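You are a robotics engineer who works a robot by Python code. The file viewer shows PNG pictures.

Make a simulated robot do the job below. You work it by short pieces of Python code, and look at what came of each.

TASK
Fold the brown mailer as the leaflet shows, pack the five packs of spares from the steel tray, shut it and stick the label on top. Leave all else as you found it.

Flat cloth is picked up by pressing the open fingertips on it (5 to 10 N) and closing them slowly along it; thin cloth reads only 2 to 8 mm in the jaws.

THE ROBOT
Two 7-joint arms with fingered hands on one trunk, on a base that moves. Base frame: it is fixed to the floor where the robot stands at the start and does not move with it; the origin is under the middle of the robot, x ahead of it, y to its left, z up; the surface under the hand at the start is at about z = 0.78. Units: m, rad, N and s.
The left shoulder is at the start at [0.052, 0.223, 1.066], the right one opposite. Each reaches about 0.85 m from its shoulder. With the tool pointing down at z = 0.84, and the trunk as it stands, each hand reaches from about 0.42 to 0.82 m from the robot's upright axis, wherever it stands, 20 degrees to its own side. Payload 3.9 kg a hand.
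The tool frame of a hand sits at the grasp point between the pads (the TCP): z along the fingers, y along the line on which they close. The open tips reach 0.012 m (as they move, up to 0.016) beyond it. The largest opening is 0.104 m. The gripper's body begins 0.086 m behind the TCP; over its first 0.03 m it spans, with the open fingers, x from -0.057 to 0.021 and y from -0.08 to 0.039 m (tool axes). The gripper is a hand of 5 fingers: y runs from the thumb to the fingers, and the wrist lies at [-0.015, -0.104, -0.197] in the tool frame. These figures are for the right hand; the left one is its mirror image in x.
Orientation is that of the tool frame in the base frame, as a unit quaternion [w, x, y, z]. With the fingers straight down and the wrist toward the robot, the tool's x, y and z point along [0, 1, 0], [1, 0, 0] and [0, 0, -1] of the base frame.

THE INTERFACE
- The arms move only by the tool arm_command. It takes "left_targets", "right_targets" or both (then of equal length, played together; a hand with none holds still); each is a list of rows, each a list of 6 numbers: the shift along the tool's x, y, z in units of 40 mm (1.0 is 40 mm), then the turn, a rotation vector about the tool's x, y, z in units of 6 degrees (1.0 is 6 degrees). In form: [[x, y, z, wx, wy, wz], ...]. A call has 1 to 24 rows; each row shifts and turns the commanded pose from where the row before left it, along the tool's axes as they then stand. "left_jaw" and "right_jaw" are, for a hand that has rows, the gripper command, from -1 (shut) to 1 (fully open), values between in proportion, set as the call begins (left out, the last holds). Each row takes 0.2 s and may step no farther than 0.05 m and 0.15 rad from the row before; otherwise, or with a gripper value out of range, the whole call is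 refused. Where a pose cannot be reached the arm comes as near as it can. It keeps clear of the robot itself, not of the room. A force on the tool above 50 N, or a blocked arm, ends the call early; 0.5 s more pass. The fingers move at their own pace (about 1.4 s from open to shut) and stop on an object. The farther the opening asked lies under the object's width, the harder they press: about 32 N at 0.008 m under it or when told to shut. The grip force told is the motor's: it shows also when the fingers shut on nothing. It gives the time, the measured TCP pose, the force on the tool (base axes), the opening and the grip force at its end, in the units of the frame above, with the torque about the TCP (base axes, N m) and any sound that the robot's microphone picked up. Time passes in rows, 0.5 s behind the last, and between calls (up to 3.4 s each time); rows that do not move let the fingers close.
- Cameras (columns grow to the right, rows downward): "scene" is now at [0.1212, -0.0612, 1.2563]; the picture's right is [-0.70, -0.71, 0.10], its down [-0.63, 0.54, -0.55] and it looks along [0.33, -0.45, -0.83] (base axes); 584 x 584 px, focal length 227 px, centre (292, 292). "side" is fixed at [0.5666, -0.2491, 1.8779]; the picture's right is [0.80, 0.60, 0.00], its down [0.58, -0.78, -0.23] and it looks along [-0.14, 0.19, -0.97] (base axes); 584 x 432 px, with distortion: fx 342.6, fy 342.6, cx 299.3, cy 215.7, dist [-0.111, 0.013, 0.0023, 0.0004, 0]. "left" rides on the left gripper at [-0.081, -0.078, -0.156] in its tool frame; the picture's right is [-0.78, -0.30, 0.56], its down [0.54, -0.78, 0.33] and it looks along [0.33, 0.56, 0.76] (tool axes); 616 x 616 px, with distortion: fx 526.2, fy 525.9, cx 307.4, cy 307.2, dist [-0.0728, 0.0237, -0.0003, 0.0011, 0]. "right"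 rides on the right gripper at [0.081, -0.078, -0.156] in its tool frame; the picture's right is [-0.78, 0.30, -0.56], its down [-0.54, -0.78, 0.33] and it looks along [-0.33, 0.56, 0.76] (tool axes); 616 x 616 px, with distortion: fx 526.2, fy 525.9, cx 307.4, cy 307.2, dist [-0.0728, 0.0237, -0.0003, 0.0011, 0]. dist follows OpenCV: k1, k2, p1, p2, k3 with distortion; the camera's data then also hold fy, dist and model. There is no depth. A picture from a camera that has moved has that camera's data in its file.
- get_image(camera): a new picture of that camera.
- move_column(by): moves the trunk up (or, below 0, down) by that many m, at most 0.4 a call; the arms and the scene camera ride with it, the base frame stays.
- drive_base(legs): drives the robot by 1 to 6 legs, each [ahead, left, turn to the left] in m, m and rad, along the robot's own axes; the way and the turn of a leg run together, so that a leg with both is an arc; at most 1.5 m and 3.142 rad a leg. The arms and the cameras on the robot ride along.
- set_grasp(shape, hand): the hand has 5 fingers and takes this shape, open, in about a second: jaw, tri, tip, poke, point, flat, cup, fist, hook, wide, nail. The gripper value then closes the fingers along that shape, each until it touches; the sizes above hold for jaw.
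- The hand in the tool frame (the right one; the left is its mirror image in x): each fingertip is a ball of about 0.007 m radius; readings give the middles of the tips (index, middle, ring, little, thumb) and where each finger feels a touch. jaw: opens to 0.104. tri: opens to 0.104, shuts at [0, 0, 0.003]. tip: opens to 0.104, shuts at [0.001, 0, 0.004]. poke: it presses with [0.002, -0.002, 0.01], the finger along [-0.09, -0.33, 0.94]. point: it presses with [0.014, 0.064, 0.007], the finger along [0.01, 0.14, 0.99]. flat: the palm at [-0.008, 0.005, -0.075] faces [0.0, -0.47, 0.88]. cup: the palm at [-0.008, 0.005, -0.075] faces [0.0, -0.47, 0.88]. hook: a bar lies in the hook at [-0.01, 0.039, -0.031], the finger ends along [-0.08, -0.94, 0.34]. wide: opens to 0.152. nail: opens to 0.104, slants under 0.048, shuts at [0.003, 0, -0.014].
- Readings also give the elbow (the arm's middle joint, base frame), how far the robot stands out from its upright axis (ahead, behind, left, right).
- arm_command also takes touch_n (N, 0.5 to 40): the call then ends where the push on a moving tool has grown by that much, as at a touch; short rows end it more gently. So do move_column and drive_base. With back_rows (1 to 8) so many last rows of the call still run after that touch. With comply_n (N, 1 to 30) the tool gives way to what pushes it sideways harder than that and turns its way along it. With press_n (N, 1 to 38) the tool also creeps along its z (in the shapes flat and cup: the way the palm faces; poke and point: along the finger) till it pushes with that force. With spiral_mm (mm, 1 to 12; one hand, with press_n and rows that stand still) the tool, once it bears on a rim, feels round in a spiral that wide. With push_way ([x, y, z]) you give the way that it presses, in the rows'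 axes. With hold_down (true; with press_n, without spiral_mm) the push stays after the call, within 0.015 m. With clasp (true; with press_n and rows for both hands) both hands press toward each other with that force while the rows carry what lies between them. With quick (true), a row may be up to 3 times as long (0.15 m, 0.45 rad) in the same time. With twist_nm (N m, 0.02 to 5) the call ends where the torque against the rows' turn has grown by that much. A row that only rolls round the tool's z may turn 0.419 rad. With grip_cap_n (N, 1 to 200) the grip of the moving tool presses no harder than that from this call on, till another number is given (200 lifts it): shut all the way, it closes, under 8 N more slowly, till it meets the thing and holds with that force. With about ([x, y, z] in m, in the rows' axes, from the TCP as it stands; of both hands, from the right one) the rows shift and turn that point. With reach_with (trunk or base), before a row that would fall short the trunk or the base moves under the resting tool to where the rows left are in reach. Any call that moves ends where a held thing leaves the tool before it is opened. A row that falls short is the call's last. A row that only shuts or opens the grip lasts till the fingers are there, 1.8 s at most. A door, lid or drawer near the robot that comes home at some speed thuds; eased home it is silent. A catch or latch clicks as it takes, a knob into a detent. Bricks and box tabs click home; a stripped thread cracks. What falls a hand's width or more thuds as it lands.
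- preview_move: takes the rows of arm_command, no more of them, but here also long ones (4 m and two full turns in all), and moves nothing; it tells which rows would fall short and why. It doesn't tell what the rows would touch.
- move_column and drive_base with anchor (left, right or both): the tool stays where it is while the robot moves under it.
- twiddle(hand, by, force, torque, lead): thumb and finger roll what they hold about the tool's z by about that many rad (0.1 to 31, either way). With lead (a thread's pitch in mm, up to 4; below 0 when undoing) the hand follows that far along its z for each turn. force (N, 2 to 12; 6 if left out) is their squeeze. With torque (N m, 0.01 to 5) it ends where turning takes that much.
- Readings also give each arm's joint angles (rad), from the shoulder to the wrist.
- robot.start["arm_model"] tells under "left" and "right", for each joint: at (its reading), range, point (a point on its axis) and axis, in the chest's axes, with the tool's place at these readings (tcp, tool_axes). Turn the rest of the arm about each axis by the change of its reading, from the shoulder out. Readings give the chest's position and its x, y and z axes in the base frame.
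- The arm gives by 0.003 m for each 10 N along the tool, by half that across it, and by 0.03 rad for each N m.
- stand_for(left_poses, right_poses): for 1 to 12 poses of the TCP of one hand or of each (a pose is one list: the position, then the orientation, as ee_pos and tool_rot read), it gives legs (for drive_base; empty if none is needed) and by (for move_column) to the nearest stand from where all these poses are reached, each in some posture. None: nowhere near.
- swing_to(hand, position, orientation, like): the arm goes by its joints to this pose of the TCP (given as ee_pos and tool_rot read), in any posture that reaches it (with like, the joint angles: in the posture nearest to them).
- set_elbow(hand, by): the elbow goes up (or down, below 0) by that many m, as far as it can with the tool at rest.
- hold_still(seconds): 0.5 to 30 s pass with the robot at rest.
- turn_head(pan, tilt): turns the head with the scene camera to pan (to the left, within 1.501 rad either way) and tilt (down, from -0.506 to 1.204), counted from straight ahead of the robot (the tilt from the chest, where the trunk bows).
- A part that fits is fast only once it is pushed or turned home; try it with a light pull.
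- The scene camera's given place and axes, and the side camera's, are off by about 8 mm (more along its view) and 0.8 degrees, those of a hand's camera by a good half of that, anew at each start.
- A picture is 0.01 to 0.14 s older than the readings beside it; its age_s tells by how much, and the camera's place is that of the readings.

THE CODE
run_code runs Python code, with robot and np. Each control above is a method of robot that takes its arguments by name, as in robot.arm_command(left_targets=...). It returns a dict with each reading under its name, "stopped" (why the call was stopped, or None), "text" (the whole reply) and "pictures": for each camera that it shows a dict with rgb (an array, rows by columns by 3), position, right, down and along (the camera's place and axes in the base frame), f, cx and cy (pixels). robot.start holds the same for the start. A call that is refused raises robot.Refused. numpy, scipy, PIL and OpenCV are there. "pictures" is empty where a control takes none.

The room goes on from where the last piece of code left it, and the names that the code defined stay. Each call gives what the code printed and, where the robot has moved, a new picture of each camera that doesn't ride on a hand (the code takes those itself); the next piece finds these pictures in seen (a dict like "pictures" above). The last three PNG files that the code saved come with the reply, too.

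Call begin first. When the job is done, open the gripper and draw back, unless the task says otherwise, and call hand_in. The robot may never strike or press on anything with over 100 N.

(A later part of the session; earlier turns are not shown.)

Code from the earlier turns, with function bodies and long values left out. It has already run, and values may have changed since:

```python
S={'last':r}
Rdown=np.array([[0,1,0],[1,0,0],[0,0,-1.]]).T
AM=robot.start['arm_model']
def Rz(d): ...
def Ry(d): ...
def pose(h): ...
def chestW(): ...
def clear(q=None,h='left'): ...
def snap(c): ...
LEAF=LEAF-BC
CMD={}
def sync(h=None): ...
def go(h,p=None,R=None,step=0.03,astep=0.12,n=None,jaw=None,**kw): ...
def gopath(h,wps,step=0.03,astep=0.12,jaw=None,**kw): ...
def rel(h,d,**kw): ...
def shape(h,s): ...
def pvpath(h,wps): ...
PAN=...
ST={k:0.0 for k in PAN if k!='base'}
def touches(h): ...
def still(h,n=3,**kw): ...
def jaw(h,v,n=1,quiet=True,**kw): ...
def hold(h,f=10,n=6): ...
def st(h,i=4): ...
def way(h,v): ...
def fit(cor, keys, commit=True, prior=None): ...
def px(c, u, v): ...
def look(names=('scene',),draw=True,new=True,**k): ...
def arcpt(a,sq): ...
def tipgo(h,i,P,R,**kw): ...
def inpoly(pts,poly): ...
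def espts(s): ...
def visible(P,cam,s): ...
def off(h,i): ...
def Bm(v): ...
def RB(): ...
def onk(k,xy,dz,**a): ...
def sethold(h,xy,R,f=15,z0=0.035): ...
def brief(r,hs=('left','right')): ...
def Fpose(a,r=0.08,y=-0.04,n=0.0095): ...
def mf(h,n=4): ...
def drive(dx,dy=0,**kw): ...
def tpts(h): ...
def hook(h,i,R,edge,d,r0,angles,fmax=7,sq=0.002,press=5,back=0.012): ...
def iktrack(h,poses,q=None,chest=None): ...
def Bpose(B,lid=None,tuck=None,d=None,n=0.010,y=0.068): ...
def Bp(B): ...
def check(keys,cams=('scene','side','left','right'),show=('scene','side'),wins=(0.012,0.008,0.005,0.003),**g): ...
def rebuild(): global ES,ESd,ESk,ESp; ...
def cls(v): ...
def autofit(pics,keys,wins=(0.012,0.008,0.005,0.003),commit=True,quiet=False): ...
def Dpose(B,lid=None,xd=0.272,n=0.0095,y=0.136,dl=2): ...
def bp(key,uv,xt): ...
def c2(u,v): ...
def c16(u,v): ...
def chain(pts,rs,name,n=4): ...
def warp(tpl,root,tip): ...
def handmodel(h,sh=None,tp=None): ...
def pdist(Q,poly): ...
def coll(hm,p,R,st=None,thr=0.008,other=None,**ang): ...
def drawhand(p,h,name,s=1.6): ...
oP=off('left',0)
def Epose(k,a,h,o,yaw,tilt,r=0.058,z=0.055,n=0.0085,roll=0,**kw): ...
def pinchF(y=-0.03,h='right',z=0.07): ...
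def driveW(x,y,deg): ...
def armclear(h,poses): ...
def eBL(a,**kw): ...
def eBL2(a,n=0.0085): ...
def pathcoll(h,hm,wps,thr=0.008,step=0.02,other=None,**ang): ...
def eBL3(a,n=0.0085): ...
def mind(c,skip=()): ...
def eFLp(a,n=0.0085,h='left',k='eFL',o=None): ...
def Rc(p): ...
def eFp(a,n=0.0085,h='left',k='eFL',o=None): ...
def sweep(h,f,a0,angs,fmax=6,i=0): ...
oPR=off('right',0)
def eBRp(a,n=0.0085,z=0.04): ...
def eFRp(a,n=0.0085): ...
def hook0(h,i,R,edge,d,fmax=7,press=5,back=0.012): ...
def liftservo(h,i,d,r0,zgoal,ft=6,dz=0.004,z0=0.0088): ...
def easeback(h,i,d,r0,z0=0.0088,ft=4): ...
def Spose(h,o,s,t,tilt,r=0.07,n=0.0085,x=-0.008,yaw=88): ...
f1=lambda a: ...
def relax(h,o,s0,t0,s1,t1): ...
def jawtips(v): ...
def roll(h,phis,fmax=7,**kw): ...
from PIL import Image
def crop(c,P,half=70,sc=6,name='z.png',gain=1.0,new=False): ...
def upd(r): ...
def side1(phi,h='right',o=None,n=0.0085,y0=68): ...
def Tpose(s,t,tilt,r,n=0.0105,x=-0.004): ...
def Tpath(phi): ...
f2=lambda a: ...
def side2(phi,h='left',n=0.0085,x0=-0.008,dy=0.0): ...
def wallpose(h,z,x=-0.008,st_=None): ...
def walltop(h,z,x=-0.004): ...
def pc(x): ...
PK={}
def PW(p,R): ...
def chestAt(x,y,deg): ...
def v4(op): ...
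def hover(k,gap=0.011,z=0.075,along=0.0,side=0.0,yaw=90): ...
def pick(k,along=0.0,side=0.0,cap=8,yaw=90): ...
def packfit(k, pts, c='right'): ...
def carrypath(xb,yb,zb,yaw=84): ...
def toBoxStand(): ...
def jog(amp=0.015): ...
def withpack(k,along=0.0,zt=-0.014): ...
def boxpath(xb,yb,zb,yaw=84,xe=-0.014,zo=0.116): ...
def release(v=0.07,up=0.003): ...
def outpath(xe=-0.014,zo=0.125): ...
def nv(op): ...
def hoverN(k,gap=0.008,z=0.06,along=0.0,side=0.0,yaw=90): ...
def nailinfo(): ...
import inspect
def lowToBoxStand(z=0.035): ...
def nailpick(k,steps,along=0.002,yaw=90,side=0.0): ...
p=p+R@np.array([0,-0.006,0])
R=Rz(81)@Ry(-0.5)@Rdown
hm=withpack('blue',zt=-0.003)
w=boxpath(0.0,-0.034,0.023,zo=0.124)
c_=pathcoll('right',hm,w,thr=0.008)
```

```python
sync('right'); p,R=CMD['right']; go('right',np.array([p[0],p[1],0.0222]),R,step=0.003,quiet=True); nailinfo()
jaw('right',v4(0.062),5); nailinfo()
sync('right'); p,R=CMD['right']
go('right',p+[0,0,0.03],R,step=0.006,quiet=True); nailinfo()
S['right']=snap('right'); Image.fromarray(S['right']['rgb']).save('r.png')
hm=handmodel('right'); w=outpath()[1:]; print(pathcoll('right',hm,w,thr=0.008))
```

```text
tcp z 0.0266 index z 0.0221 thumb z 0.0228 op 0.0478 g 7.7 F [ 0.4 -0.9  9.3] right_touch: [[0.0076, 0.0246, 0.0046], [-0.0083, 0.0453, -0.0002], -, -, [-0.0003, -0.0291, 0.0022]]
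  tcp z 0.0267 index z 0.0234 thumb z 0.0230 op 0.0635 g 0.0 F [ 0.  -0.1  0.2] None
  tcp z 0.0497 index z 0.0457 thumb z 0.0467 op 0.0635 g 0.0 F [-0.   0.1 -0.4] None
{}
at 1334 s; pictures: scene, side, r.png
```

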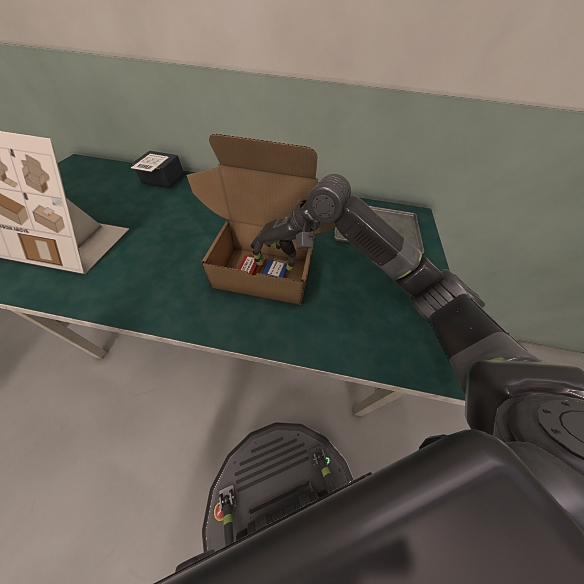

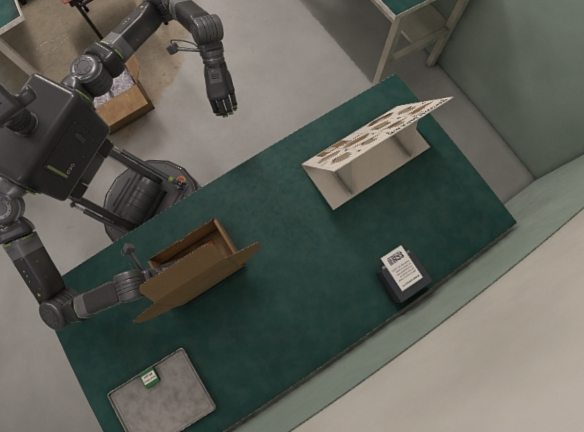

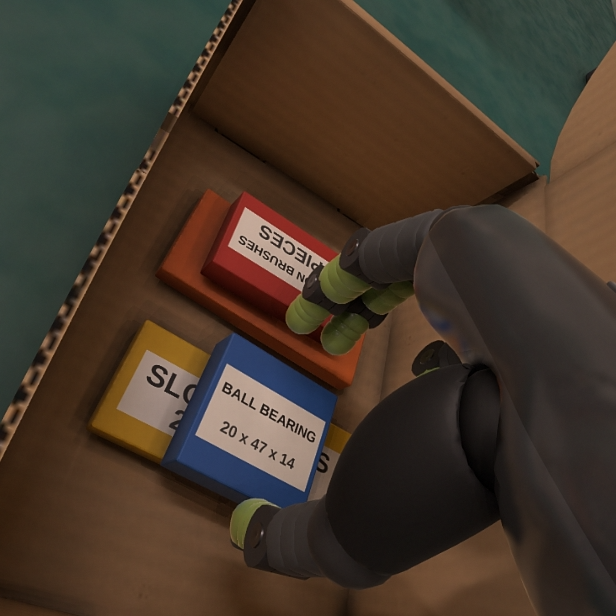

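```python
sync('right'); gopath('right',w,step=0.02,quiet=True); print(S['bad'])
shape('right','nail'); sync('right')
driveW(-0.44,-0.21,30)
hoverN('green',gap=0.012,z=0.05)
```

```text
False
[-0.1734, -0.4014, 0.195] None
[-0.4389 -0.2095  0.    ] 30.172677005051053
t=1343.1 | left p=[-0.2452  0.2886  0.1902] F=[-0.2  0.3  0.5] op=0.0354 g=0.0 el=[-0.62  0.32  0.28] | right p=[ 0.1027 -0.3719  0.1023] F=[-0.4  0.7 -0.1] op=0.0909 g=0.0 el=[-0.13 -0.64  0.17]
0.0586
at 1345 s; pictures: scene, side, h.png
```

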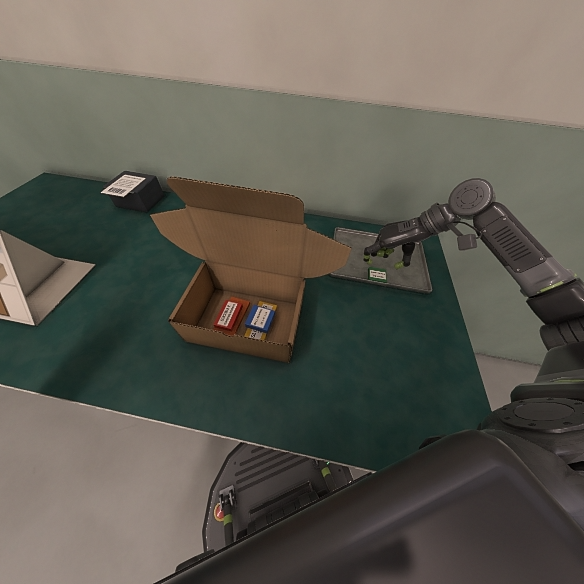

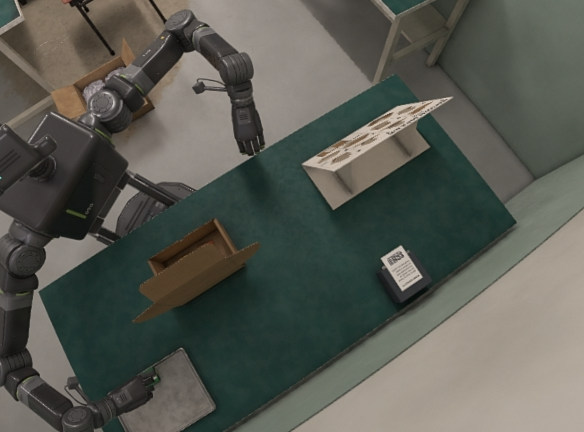

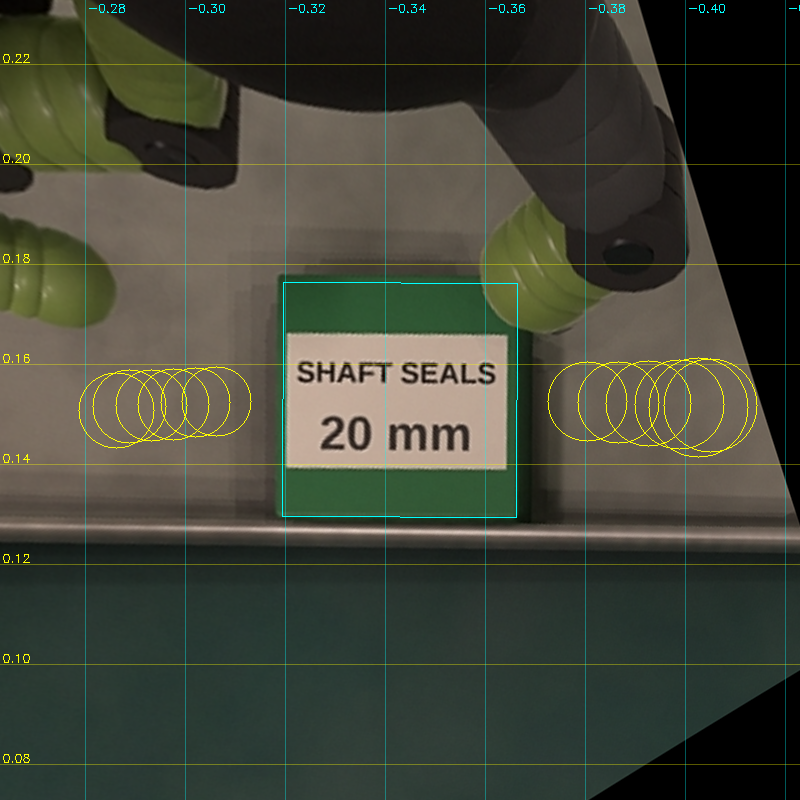

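```python
PK['green']=(0.1533,-0.3422,0,0.048,0.047,0.013)
ok=nailpick('green',(0.04,-0.05),along=0.002)
if ok: print(jog(0.012))
S['right']=snap('right'); Image.fromarray(S['right']['rgb']).save('r.png')
```

```text
t=1348.4 STOP:stopped in row 7 (right hand): the force on the tool changed by as much as was asked; the  | right p=[ 0.1534 -0.3423  0.0083] F=[0.2 0.2 1. ] op=0.0585 g=0.0 el=[-0.09 -0.61  0.16]
  tcp z 0.0083 index z 0.0147 thumb z 0.0161 op 0.0585 g 0.0 F [0.2 0.2 1. ] None
t=1351.0 STOP:stopped in row 5 (right hand): the held thing left the tool; the commanded pose is now the | right p=[ 0.1524 -0.3413  0.0021] F=[-0.1 -0.3  0.4] op=0.0536 g=0.1 el=[-0.08 -0.61  0.16]
  tcp z 0.0021 index z 0.0124 thumb z 0.0129 op 0.0536 g 0.1 F [-0.1 -0.3  0.4] right_touch: [-, -, -, -, [-0.0034, -0.0312, -0.0012]]
  tcp z -0.0027 index z 0.0115 thumb z 0.0123 op 0.0455 g 1.2 F [1.4 0.7 3. ] right_touch: [[0.0032, 0.025, -0.0102], -, -, -, [-0.0005, -0.0261, -0.0112]]
  tcp z -0.0016 index z 0.0128 thumb z 0.0132 op 0.0434 g 5.2 F [-0.1 -0.3  2.5] right_touch: [[0.0016, 0.0256, -0.0136], -, -, -, [0.0002, -0.0234, -0.0123]]
  tcp z -0.0017 index z 0.0127 thumb z 0.0131 op 0.0434 g 5.2 F [-0.8 -0.4  3.6] right_touch: [[0.0018, 0.0249, -0.013], -, -, -, [0.0006, -0.023, -0.0141]]
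  tcp z 0.0051 index z 0.0195 thumb z 0.0199 op 0.0430 g 5.3 F [-0.2  0.3  0. ] right_touch: [[0.001, 0.0245, -0.0141], -, -, -, [0.0009, -0.0232, -0.015]]
  tcp z 0.0145 index z 0.0289 thumb z 0.0293 op 0.0430 g 5.3 F [-0.7 -0.7  0.4] right_touch: [[0.0014, 0.0253, -0.0139], -, -, -, [0.001, -0.0228, -0.0146]]
jog: 0.043 4.9 right_touch: [[0.002, 0.0254, -0.0136], -, -, -, [0.0008, -0.0236, -0.0146]] False
True
at 1362 s; pictures: scene, side, r.png
```

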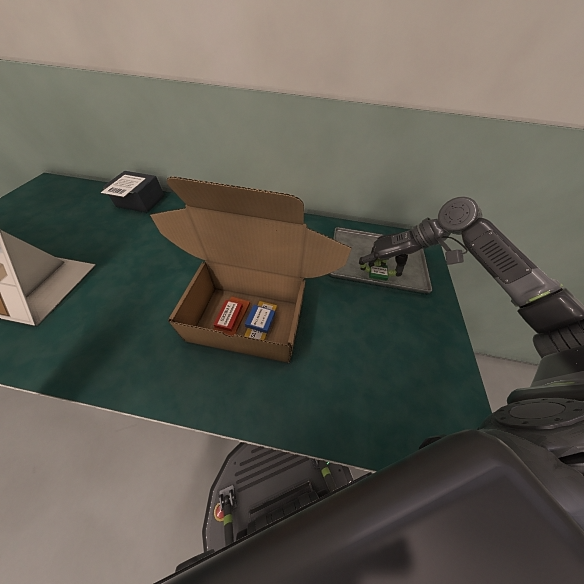

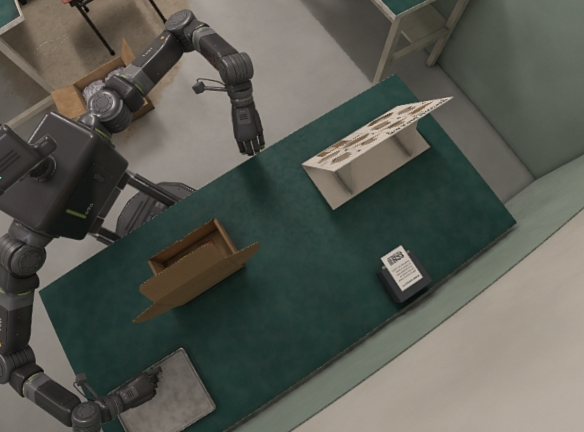

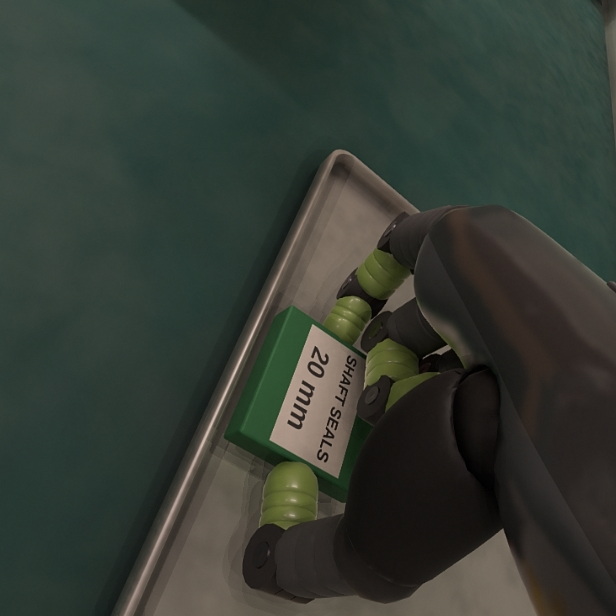

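```python
sync('right'); p,R=CMD['right']
gopath('right',[((p[0],p[1],0.022),R),((0.08,-0.37,0.022),Rz(80)@Rdown),((0.08,-0.37,0.014),Rz(78)@Rdown)],step=0.012,astep=0.05,quiet=True); nailinfo()
driveW(-0.59,-0.21,30); nailinfo()
hm=withpack('green'); w=boxpath(-0.002,-0.034,0.021)
c_=pathcoll('right',hm,w,thr=0.008); print(c_); r_=pvpath('right',w)
if r_ and min(list(c_.values())+[9])>3 and S['last']['right_opening']>0.03:
    sync('right'); gopath('right',w,step=0.014,astep=0.05,quiet=True); nailinfo(); print(S['bad'])
S['right']=snap('right'); Image.fromarray(S['right']['rgb']).save('r.png')
```

```text
tcp z 0.0163 index z 0.0305 thumb z 0.0313 op 0.0430 g 5.1 F [0.2 0.3 0.1] right_touch: [[0.001, 0.0245, -0.014], -, -, -, [0.001, -0.0234, -0.0153]]
[-0.3175, -0.3505, 0.19] None
[-0.5917 -0.2082  0.    ] 29.88619810748564
t=1365.7 | left p=[-0.4012  0.291   0.1893] F=[-0.1 -0.3  0.6] op=0.0354 g=0.1 el=[-0.77  0.32  0.29] | right p=[-0.0743 -0.3677  0.0173] F=[-0.5  0.2  0. ] op=0.0430 g=5.0 el=[-0.32 -0.65  0.16]
  tcp z 0.0173 index z 0.0315 thumb z 0.0323 op 0.0430 g 5.0 F [-0.5  0.2  0. ] right_touch: [[0.0007, 0.0253, -0.0143], -, -, -, [0.0012, -0.023, -0.0145]]
{}
every row is in reach
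  tcp z 0.0374 index z 0.0515 thumb z 0.0525 op 0.0430 g 5.6 F [ 0.4 -0.2 -0.7] right_touch: [[0.0005, 0.0249, -0.0131], -, -, -, [0.0012, -0.0231, -0.0151]]
False
at 1375 s; pictures: scene, side, r.png
```

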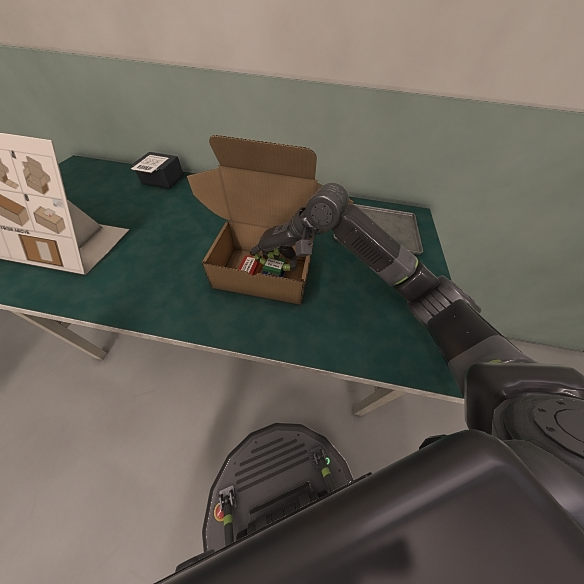

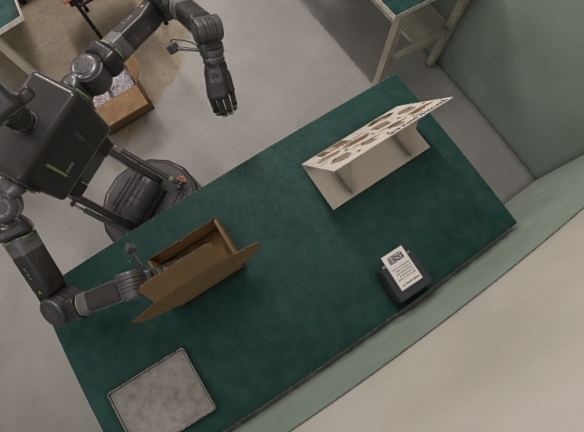

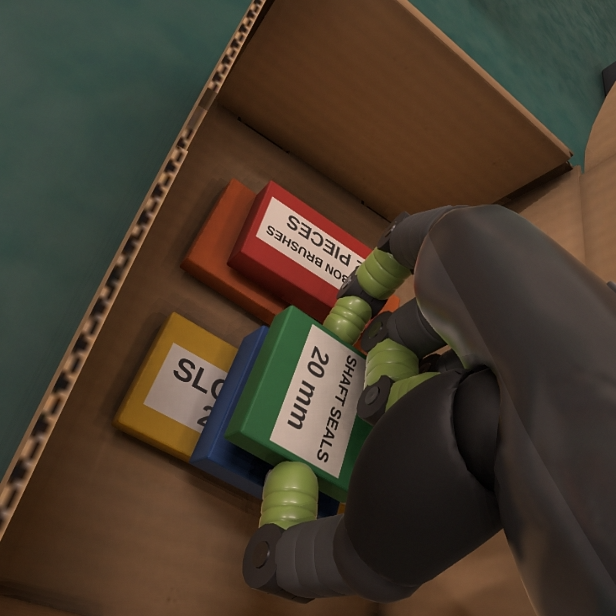

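```python
sync('right'); p,R=CMD['right']; go('right',p+[0.002,0,-0.004],R,quiet=True); rel('right',(0,0,-0.016),step=0.003,touch_n=2.5,quiet=True); nailinfo()
release(nv(0.058),0.005); nailinfo()
sync('right'); p,R=CMD['right']
go('right',p+[0,0,0.026],R,step=0.006,quiet=True); nailinfo()
S['right']=snap('right'); Image.fromarray(S['right']['rgb']).save('r.png')
hm=handmodel('right'); w=outpath()[1:]; print(pathcoll('right',hm,w,thr=0.008))
```

```text
t=1377.0 STOP:stopped in row 6 (right hand): the force on the tool changed by as much as was asked; the  | right p=[-0.0558 -0.0641  0.0232] F=[-0.7 -0.1  0.5] op=0.0430 g=4.9 el=[-0.16 -0.43  0.11]
  tcp z 0.0232 index z 0.0373 thumb z 0.0383 op 0.0430 g 4.9 F [-0.7 -0.1  0.5] right_touch: [[0.0012, 0.0246, -0.0141], -, -, -, [0.0007, -0.0233, -0.0145]]
right tcp [-0.0559 -0.0619  0.0296] tip [-0.0512 -0.0269  0.0366] F [ 0.5 -0.5 -0.1] None | other F [ 0.6  0.4 -0.1]
0.0583
  tcp z 0.0296 index z 0.0366 thumb z 0.0361 op 0.0583 g 0.0 F [ 0.5 -0.5 -0.1] None
  tcp z 0.0550 index z 0.0621 thumb z 0.0614 op 0.0583 g 0.0 F [-0.  -0.2 -0.2] None
{}
at 1380 s; pictures: scene, side, r.png
```

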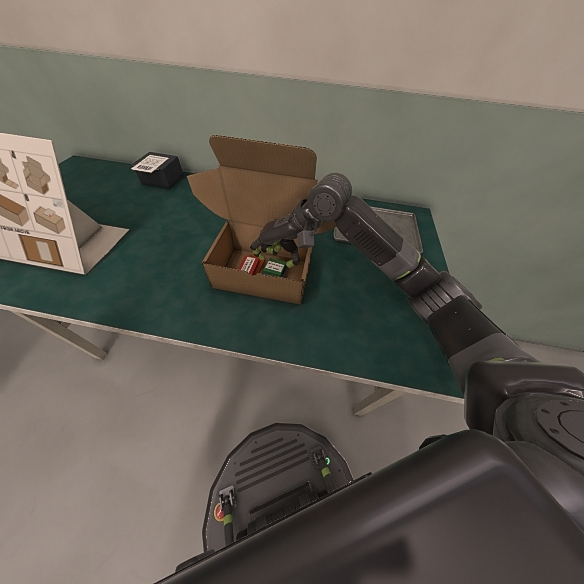

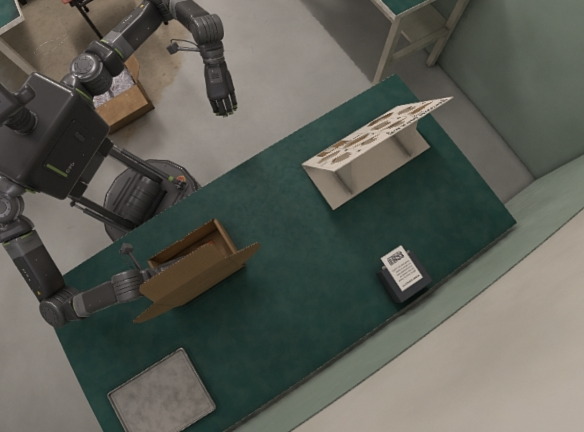

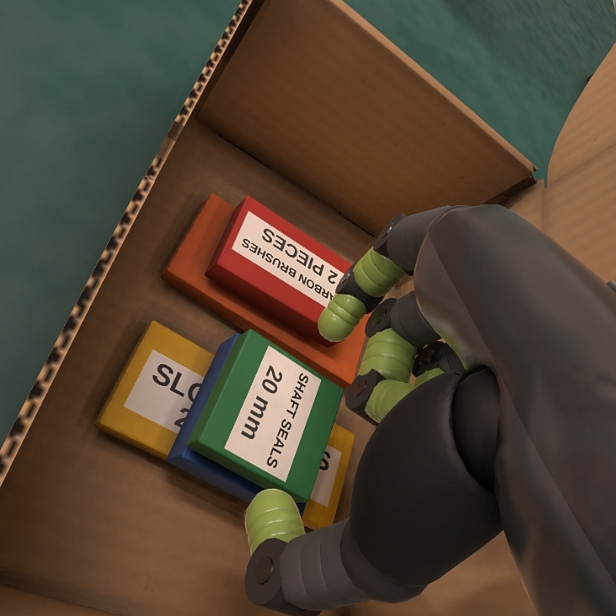

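```python
sync('right'); gopath('right',w,step=0.02,quiet=True); print(S['bad'])
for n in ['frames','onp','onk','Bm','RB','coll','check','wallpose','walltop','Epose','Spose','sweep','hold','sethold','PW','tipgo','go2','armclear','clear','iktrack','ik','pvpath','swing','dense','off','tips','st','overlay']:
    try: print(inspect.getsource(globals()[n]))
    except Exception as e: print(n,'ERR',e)
print(ST); print(PAN)
```

```text
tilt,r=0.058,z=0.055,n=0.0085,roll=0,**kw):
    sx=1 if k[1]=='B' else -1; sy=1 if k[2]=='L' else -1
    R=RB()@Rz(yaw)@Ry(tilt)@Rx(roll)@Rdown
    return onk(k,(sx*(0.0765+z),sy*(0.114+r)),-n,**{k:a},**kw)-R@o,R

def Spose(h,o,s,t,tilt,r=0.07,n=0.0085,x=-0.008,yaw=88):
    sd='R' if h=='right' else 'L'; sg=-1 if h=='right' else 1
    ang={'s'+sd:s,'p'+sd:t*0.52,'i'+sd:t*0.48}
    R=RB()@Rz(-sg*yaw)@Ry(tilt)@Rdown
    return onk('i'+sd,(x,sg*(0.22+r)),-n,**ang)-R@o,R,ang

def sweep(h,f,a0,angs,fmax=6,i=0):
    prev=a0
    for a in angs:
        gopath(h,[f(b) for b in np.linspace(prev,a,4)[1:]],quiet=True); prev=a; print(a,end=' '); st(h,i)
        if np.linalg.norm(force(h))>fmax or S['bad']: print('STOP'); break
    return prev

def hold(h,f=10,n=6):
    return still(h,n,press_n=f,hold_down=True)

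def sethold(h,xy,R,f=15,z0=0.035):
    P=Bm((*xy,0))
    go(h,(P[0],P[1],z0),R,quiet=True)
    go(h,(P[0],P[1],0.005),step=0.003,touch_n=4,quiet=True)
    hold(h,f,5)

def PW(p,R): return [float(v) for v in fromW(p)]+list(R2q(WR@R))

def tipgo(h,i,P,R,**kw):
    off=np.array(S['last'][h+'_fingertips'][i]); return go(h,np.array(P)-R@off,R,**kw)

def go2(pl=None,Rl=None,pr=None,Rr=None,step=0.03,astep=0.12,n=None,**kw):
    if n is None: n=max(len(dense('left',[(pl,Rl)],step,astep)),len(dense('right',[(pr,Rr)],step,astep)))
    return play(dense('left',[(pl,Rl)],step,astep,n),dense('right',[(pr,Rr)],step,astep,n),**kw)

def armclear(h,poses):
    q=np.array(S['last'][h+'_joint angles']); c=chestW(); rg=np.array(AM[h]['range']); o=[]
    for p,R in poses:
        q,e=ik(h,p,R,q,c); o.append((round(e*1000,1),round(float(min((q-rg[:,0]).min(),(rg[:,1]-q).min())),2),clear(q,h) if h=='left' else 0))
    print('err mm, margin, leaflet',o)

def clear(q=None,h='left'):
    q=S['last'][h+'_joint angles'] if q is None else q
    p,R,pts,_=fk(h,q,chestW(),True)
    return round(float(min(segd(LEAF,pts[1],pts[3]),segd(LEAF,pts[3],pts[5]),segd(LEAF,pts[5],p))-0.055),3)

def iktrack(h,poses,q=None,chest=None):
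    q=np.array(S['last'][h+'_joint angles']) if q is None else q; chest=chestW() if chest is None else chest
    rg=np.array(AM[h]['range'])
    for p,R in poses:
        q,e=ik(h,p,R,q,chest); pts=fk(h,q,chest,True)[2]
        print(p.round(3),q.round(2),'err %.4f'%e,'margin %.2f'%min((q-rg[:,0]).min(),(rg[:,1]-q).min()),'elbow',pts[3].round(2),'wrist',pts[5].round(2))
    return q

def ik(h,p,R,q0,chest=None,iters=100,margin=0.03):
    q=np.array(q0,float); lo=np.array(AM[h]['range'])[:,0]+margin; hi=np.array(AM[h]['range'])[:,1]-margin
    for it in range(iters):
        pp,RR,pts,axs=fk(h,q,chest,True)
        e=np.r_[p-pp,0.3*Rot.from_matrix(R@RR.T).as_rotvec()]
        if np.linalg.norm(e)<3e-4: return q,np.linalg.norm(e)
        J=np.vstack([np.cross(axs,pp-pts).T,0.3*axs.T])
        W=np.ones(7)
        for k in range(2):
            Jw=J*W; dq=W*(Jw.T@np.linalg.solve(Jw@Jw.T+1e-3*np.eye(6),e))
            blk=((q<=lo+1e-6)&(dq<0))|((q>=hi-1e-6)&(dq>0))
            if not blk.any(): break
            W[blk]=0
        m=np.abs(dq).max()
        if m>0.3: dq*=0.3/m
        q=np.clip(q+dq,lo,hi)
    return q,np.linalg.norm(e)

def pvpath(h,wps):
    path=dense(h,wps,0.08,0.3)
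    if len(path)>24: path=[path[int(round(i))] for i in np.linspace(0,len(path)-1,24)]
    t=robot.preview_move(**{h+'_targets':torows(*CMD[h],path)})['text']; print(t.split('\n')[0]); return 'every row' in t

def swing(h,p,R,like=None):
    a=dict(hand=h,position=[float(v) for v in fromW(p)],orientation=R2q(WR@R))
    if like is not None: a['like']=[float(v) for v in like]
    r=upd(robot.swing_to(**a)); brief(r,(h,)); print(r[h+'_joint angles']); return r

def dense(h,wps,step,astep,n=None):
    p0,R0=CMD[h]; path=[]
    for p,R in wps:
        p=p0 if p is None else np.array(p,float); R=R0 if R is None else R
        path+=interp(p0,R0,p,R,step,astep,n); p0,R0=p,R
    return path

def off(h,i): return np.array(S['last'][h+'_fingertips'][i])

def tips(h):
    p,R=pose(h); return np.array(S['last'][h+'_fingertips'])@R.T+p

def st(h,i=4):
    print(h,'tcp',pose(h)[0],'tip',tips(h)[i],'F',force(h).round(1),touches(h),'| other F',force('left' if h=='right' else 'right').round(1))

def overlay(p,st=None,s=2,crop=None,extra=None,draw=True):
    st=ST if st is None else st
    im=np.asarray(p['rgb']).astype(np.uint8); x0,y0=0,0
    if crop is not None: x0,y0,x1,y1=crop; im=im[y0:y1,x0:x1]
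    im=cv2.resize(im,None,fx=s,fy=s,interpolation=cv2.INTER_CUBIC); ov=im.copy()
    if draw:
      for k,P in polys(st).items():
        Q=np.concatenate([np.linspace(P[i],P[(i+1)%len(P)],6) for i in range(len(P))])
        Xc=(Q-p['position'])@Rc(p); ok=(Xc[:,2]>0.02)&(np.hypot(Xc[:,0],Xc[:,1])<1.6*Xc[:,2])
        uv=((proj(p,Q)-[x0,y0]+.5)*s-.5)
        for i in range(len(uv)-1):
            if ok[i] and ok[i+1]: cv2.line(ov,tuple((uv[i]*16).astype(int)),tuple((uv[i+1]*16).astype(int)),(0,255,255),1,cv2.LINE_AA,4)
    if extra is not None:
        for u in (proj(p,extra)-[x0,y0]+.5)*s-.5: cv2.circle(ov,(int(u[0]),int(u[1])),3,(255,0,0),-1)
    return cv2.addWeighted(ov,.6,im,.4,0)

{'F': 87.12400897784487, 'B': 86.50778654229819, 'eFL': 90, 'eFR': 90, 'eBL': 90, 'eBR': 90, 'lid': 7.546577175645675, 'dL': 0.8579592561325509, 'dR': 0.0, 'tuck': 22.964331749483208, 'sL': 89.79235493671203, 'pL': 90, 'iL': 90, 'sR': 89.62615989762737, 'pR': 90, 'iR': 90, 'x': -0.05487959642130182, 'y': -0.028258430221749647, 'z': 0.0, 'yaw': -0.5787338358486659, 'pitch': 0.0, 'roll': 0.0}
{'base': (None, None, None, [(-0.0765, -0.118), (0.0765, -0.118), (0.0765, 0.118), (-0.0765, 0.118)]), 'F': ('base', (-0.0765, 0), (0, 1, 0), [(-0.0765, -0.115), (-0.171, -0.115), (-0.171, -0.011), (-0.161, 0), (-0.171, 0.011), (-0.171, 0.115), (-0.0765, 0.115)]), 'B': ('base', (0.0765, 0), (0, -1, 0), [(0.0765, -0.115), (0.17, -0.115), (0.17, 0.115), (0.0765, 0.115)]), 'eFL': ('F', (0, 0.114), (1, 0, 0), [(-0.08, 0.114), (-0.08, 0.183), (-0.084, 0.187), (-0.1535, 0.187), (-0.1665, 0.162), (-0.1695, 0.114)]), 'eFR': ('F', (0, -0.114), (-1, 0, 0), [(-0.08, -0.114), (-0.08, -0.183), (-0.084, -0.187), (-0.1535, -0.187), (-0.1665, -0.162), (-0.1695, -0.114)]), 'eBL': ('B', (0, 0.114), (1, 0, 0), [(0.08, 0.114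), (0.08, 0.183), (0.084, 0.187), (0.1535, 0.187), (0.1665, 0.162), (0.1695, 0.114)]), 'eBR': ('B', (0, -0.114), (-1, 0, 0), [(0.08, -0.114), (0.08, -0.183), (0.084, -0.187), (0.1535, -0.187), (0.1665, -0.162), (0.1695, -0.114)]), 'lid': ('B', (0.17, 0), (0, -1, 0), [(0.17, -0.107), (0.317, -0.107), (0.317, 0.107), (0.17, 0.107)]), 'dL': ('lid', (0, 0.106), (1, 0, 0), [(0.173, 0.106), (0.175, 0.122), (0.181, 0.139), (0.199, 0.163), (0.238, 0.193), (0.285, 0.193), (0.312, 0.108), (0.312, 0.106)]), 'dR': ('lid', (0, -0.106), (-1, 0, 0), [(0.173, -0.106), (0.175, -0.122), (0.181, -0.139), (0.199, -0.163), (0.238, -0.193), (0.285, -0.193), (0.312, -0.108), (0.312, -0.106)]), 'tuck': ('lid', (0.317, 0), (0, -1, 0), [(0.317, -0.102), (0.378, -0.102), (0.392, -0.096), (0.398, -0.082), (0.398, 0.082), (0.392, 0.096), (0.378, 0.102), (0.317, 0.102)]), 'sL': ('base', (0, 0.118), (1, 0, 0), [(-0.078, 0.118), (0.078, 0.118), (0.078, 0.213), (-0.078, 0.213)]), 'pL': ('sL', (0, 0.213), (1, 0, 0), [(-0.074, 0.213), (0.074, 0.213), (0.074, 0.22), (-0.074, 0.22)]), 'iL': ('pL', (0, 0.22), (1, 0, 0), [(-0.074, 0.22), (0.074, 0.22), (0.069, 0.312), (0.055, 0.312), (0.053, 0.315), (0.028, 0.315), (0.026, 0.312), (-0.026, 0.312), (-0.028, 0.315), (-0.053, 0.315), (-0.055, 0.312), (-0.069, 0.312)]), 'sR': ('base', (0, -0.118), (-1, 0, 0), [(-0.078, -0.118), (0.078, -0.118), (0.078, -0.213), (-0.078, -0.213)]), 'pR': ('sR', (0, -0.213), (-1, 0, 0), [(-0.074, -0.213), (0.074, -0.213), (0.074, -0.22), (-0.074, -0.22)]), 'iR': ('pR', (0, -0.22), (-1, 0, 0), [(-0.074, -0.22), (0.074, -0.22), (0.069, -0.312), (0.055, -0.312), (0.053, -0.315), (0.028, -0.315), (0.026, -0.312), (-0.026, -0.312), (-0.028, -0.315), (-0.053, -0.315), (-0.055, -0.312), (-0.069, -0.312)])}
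at 1385 s; pictures: scene, side
```

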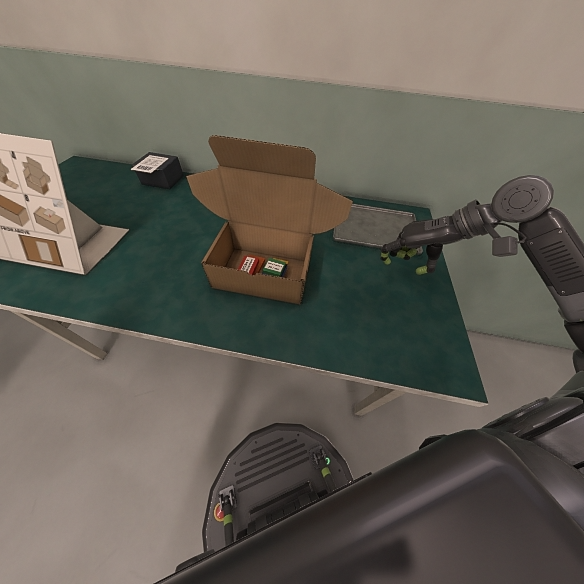

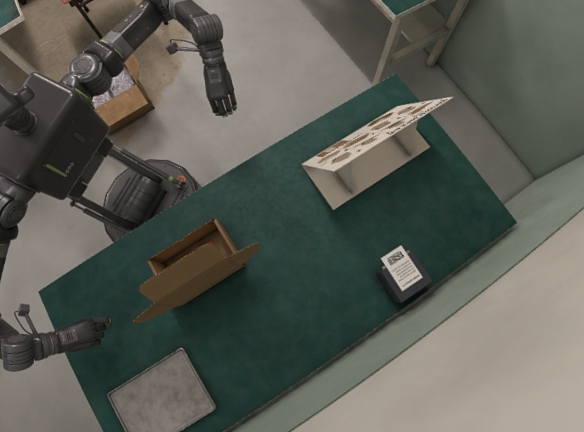

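```python
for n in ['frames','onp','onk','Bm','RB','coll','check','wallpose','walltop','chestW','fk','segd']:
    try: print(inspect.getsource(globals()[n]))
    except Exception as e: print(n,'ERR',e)
print(LEAF.min(0),LEAF.max(0)); print(AM['left']['range'],AM['right']['range']); print(oP,oPR)
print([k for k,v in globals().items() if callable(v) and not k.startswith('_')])
```

```text
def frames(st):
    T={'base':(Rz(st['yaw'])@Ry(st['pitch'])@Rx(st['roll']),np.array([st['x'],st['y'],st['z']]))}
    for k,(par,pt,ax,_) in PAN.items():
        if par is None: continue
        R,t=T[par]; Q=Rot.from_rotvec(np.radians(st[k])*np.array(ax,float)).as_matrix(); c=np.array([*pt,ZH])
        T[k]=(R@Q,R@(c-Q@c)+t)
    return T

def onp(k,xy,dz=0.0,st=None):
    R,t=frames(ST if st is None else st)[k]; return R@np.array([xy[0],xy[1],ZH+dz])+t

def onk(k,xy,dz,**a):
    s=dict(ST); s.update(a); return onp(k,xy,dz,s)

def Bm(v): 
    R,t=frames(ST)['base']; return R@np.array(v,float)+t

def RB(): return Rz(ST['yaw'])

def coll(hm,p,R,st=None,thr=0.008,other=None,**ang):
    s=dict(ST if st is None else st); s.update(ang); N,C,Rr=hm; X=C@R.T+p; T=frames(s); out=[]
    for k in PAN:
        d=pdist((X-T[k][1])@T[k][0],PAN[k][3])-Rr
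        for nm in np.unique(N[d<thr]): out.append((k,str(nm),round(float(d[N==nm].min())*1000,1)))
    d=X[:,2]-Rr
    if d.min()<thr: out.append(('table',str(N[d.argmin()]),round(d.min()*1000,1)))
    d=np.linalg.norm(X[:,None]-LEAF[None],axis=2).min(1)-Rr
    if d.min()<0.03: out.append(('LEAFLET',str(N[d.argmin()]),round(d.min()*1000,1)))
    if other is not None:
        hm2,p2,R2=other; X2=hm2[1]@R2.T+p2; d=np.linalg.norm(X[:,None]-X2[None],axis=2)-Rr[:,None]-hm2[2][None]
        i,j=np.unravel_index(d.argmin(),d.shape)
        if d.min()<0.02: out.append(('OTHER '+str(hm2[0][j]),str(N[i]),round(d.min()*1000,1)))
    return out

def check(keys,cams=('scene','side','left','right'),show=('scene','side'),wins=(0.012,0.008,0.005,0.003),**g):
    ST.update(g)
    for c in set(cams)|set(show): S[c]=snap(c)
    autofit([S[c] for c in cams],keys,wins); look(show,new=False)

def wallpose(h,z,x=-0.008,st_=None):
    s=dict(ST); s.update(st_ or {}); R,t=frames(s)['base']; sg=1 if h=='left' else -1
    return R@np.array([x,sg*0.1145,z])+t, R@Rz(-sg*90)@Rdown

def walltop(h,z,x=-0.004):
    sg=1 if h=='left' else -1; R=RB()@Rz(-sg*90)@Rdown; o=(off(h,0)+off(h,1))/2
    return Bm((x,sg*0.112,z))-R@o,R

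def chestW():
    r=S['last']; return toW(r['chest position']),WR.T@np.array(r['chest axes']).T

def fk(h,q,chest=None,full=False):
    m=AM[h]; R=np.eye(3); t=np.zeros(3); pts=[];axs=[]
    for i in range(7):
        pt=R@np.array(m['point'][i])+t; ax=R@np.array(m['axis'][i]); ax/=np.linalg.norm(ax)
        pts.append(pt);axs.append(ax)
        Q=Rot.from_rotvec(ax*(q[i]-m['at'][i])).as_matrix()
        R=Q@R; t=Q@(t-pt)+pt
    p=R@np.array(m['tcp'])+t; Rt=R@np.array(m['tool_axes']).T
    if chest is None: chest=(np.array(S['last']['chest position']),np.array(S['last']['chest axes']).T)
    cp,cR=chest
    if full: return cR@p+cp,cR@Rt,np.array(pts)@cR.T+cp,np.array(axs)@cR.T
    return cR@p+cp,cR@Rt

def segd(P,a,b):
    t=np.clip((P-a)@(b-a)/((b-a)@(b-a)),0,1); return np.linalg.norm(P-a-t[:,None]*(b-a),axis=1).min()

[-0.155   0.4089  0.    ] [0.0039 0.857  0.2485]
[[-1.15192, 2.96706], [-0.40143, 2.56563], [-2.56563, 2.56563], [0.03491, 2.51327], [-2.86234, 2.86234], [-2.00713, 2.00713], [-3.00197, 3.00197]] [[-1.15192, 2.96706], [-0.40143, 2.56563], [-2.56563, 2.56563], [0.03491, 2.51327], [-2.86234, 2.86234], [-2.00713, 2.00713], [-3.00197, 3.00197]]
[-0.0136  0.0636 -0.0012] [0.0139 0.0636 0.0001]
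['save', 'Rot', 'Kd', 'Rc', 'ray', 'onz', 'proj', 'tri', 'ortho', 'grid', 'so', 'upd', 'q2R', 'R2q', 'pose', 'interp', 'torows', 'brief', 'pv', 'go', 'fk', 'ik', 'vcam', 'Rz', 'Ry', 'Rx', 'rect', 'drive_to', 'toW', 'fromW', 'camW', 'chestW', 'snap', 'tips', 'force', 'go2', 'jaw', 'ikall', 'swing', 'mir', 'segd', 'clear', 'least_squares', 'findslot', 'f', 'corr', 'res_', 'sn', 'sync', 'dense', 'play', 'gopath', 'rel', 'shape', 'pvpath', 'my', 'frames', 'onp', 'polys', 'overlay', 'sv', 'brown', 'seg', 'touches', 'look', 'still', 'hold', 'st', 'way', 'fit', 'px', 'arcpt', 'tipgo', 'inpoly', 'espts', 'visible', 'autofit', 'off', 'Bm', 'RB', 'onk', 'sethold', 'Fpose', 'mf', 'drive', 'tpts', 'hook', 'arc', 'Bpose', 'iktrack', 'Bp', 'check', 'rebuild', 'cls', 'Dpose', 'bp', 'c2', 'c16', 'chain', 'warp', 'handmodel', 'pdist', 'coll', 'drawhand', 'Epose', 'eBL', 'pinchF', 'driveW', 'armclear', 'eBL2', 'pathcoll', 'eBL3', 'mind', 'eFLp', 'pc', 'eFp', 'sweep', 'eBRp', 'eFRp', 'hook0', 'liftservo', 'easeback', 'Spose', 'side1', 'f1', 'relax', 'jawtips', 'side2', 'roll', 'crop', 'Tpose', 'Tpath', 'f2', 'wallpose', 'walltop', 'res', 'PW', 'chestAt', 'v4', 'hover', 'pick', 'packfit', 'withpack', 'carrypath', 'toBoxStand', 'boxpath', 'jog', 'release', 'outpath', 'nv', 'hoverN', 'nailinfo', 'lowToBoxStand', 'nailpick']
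at 1385 s; pictures: none, as the robot has not moved
```

```python
r=upd(robot.move_column(by=0.13)); sync(); brief(r)
r=upd(robot.drive_base(legs=[[0.,0.,float(np.radians(-30))]])); sync(); brief(r)
driveW(-0.56,-0.03,0)
upd(robot.turn_head(pan=0.0,tilt=0.8)); print(chestW()[0], S['last']['trunk travel left (down, up)'], clear())
check(['x','y','yaw','lid','tuck','dL','dR','F','B'],cams=('scene','side'))
print({k:round(v,4) for k,v in ST.items()})
```

```text
t=1387.7 | left p=[-0.3998  0.2912  0.3182] F=[-0.8  0.5  0.2] op=0.0354 g=0.2 el=[-0.76  0.31  0.38] | right p=[-0.0484 -0.3695  0.2284] F=[0.8 0.1 0.1] op=0.0583 g=0.0 el=[-0.28 -0.64  0.3 ]
t=1389.7 | left p=[-0.1808  0.1308  0.3196] F=[0.3 0.  0.5] op=0.0354 g=0.1 el=[-0.48  0.33  0.38] | right p=[-0.199  -0.6157  0.229 ] F=[0.1 0.3 0. ] op=0.0583 g=0.1 el=[-0.53 -0.73  0.3 ]
[-0.2229, -0.1866, -0.327] None
[-0.5556 -0.0225  0.    ] 0.2642800992220806
t=1391.8 | left p=[-0.1455  0.3155  0.3197] F=[-1.1 -0.1  0.1] op=0.0354 g=0.1 el=[-0.45  0.51  0.38] | right p=[-0.1667 -0.4314  0.2291] F=[-0.4  0.6  1.2] op=0.0583 g=0.1 el=[-0.5  -0.55  0.3 ]
[-0.5827 -0.0241  0.4225] [-0.316, 0.076] 0.146
{'x': -0.0569, 'y': -0.0282, 'yaw': -0.2, 'lid': 10.8, 'tuck': 23.6, 'dL': -1.1, 'dR': 0.5, 'F': 88.8, 'B': 83.9} {'lid': 32, 'tuck': 58, 'dL': 34, 'dR': 22, 'F': 78, 'B': 40} [[0.5, 0.3, 0.2], [-0.5, -0.3, 0.3]]
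{'F': 88.7576, 'B': 83.8912, 'eFL': 90, 'eFR': 90, 'eBL': 90, 'eBR': 90, 'lid': 10.8084, 'dL': -1.0784, 'dR': 0.5367, 'tuck': 23.5986, 'sL': 89.7924, 'pL': 90, 'iL': 90, 'sR': 89.6262, 'pR': 90, 'iR': 90, 'x': -0.0569, 'y': -0.0282, 'z': 0.0, 'yaw': -0.2079, 'pitch': 0.0, 'roll': 0.0}
at 1393 s; pictures: scene, side, scene_o.png, side_o.png
```

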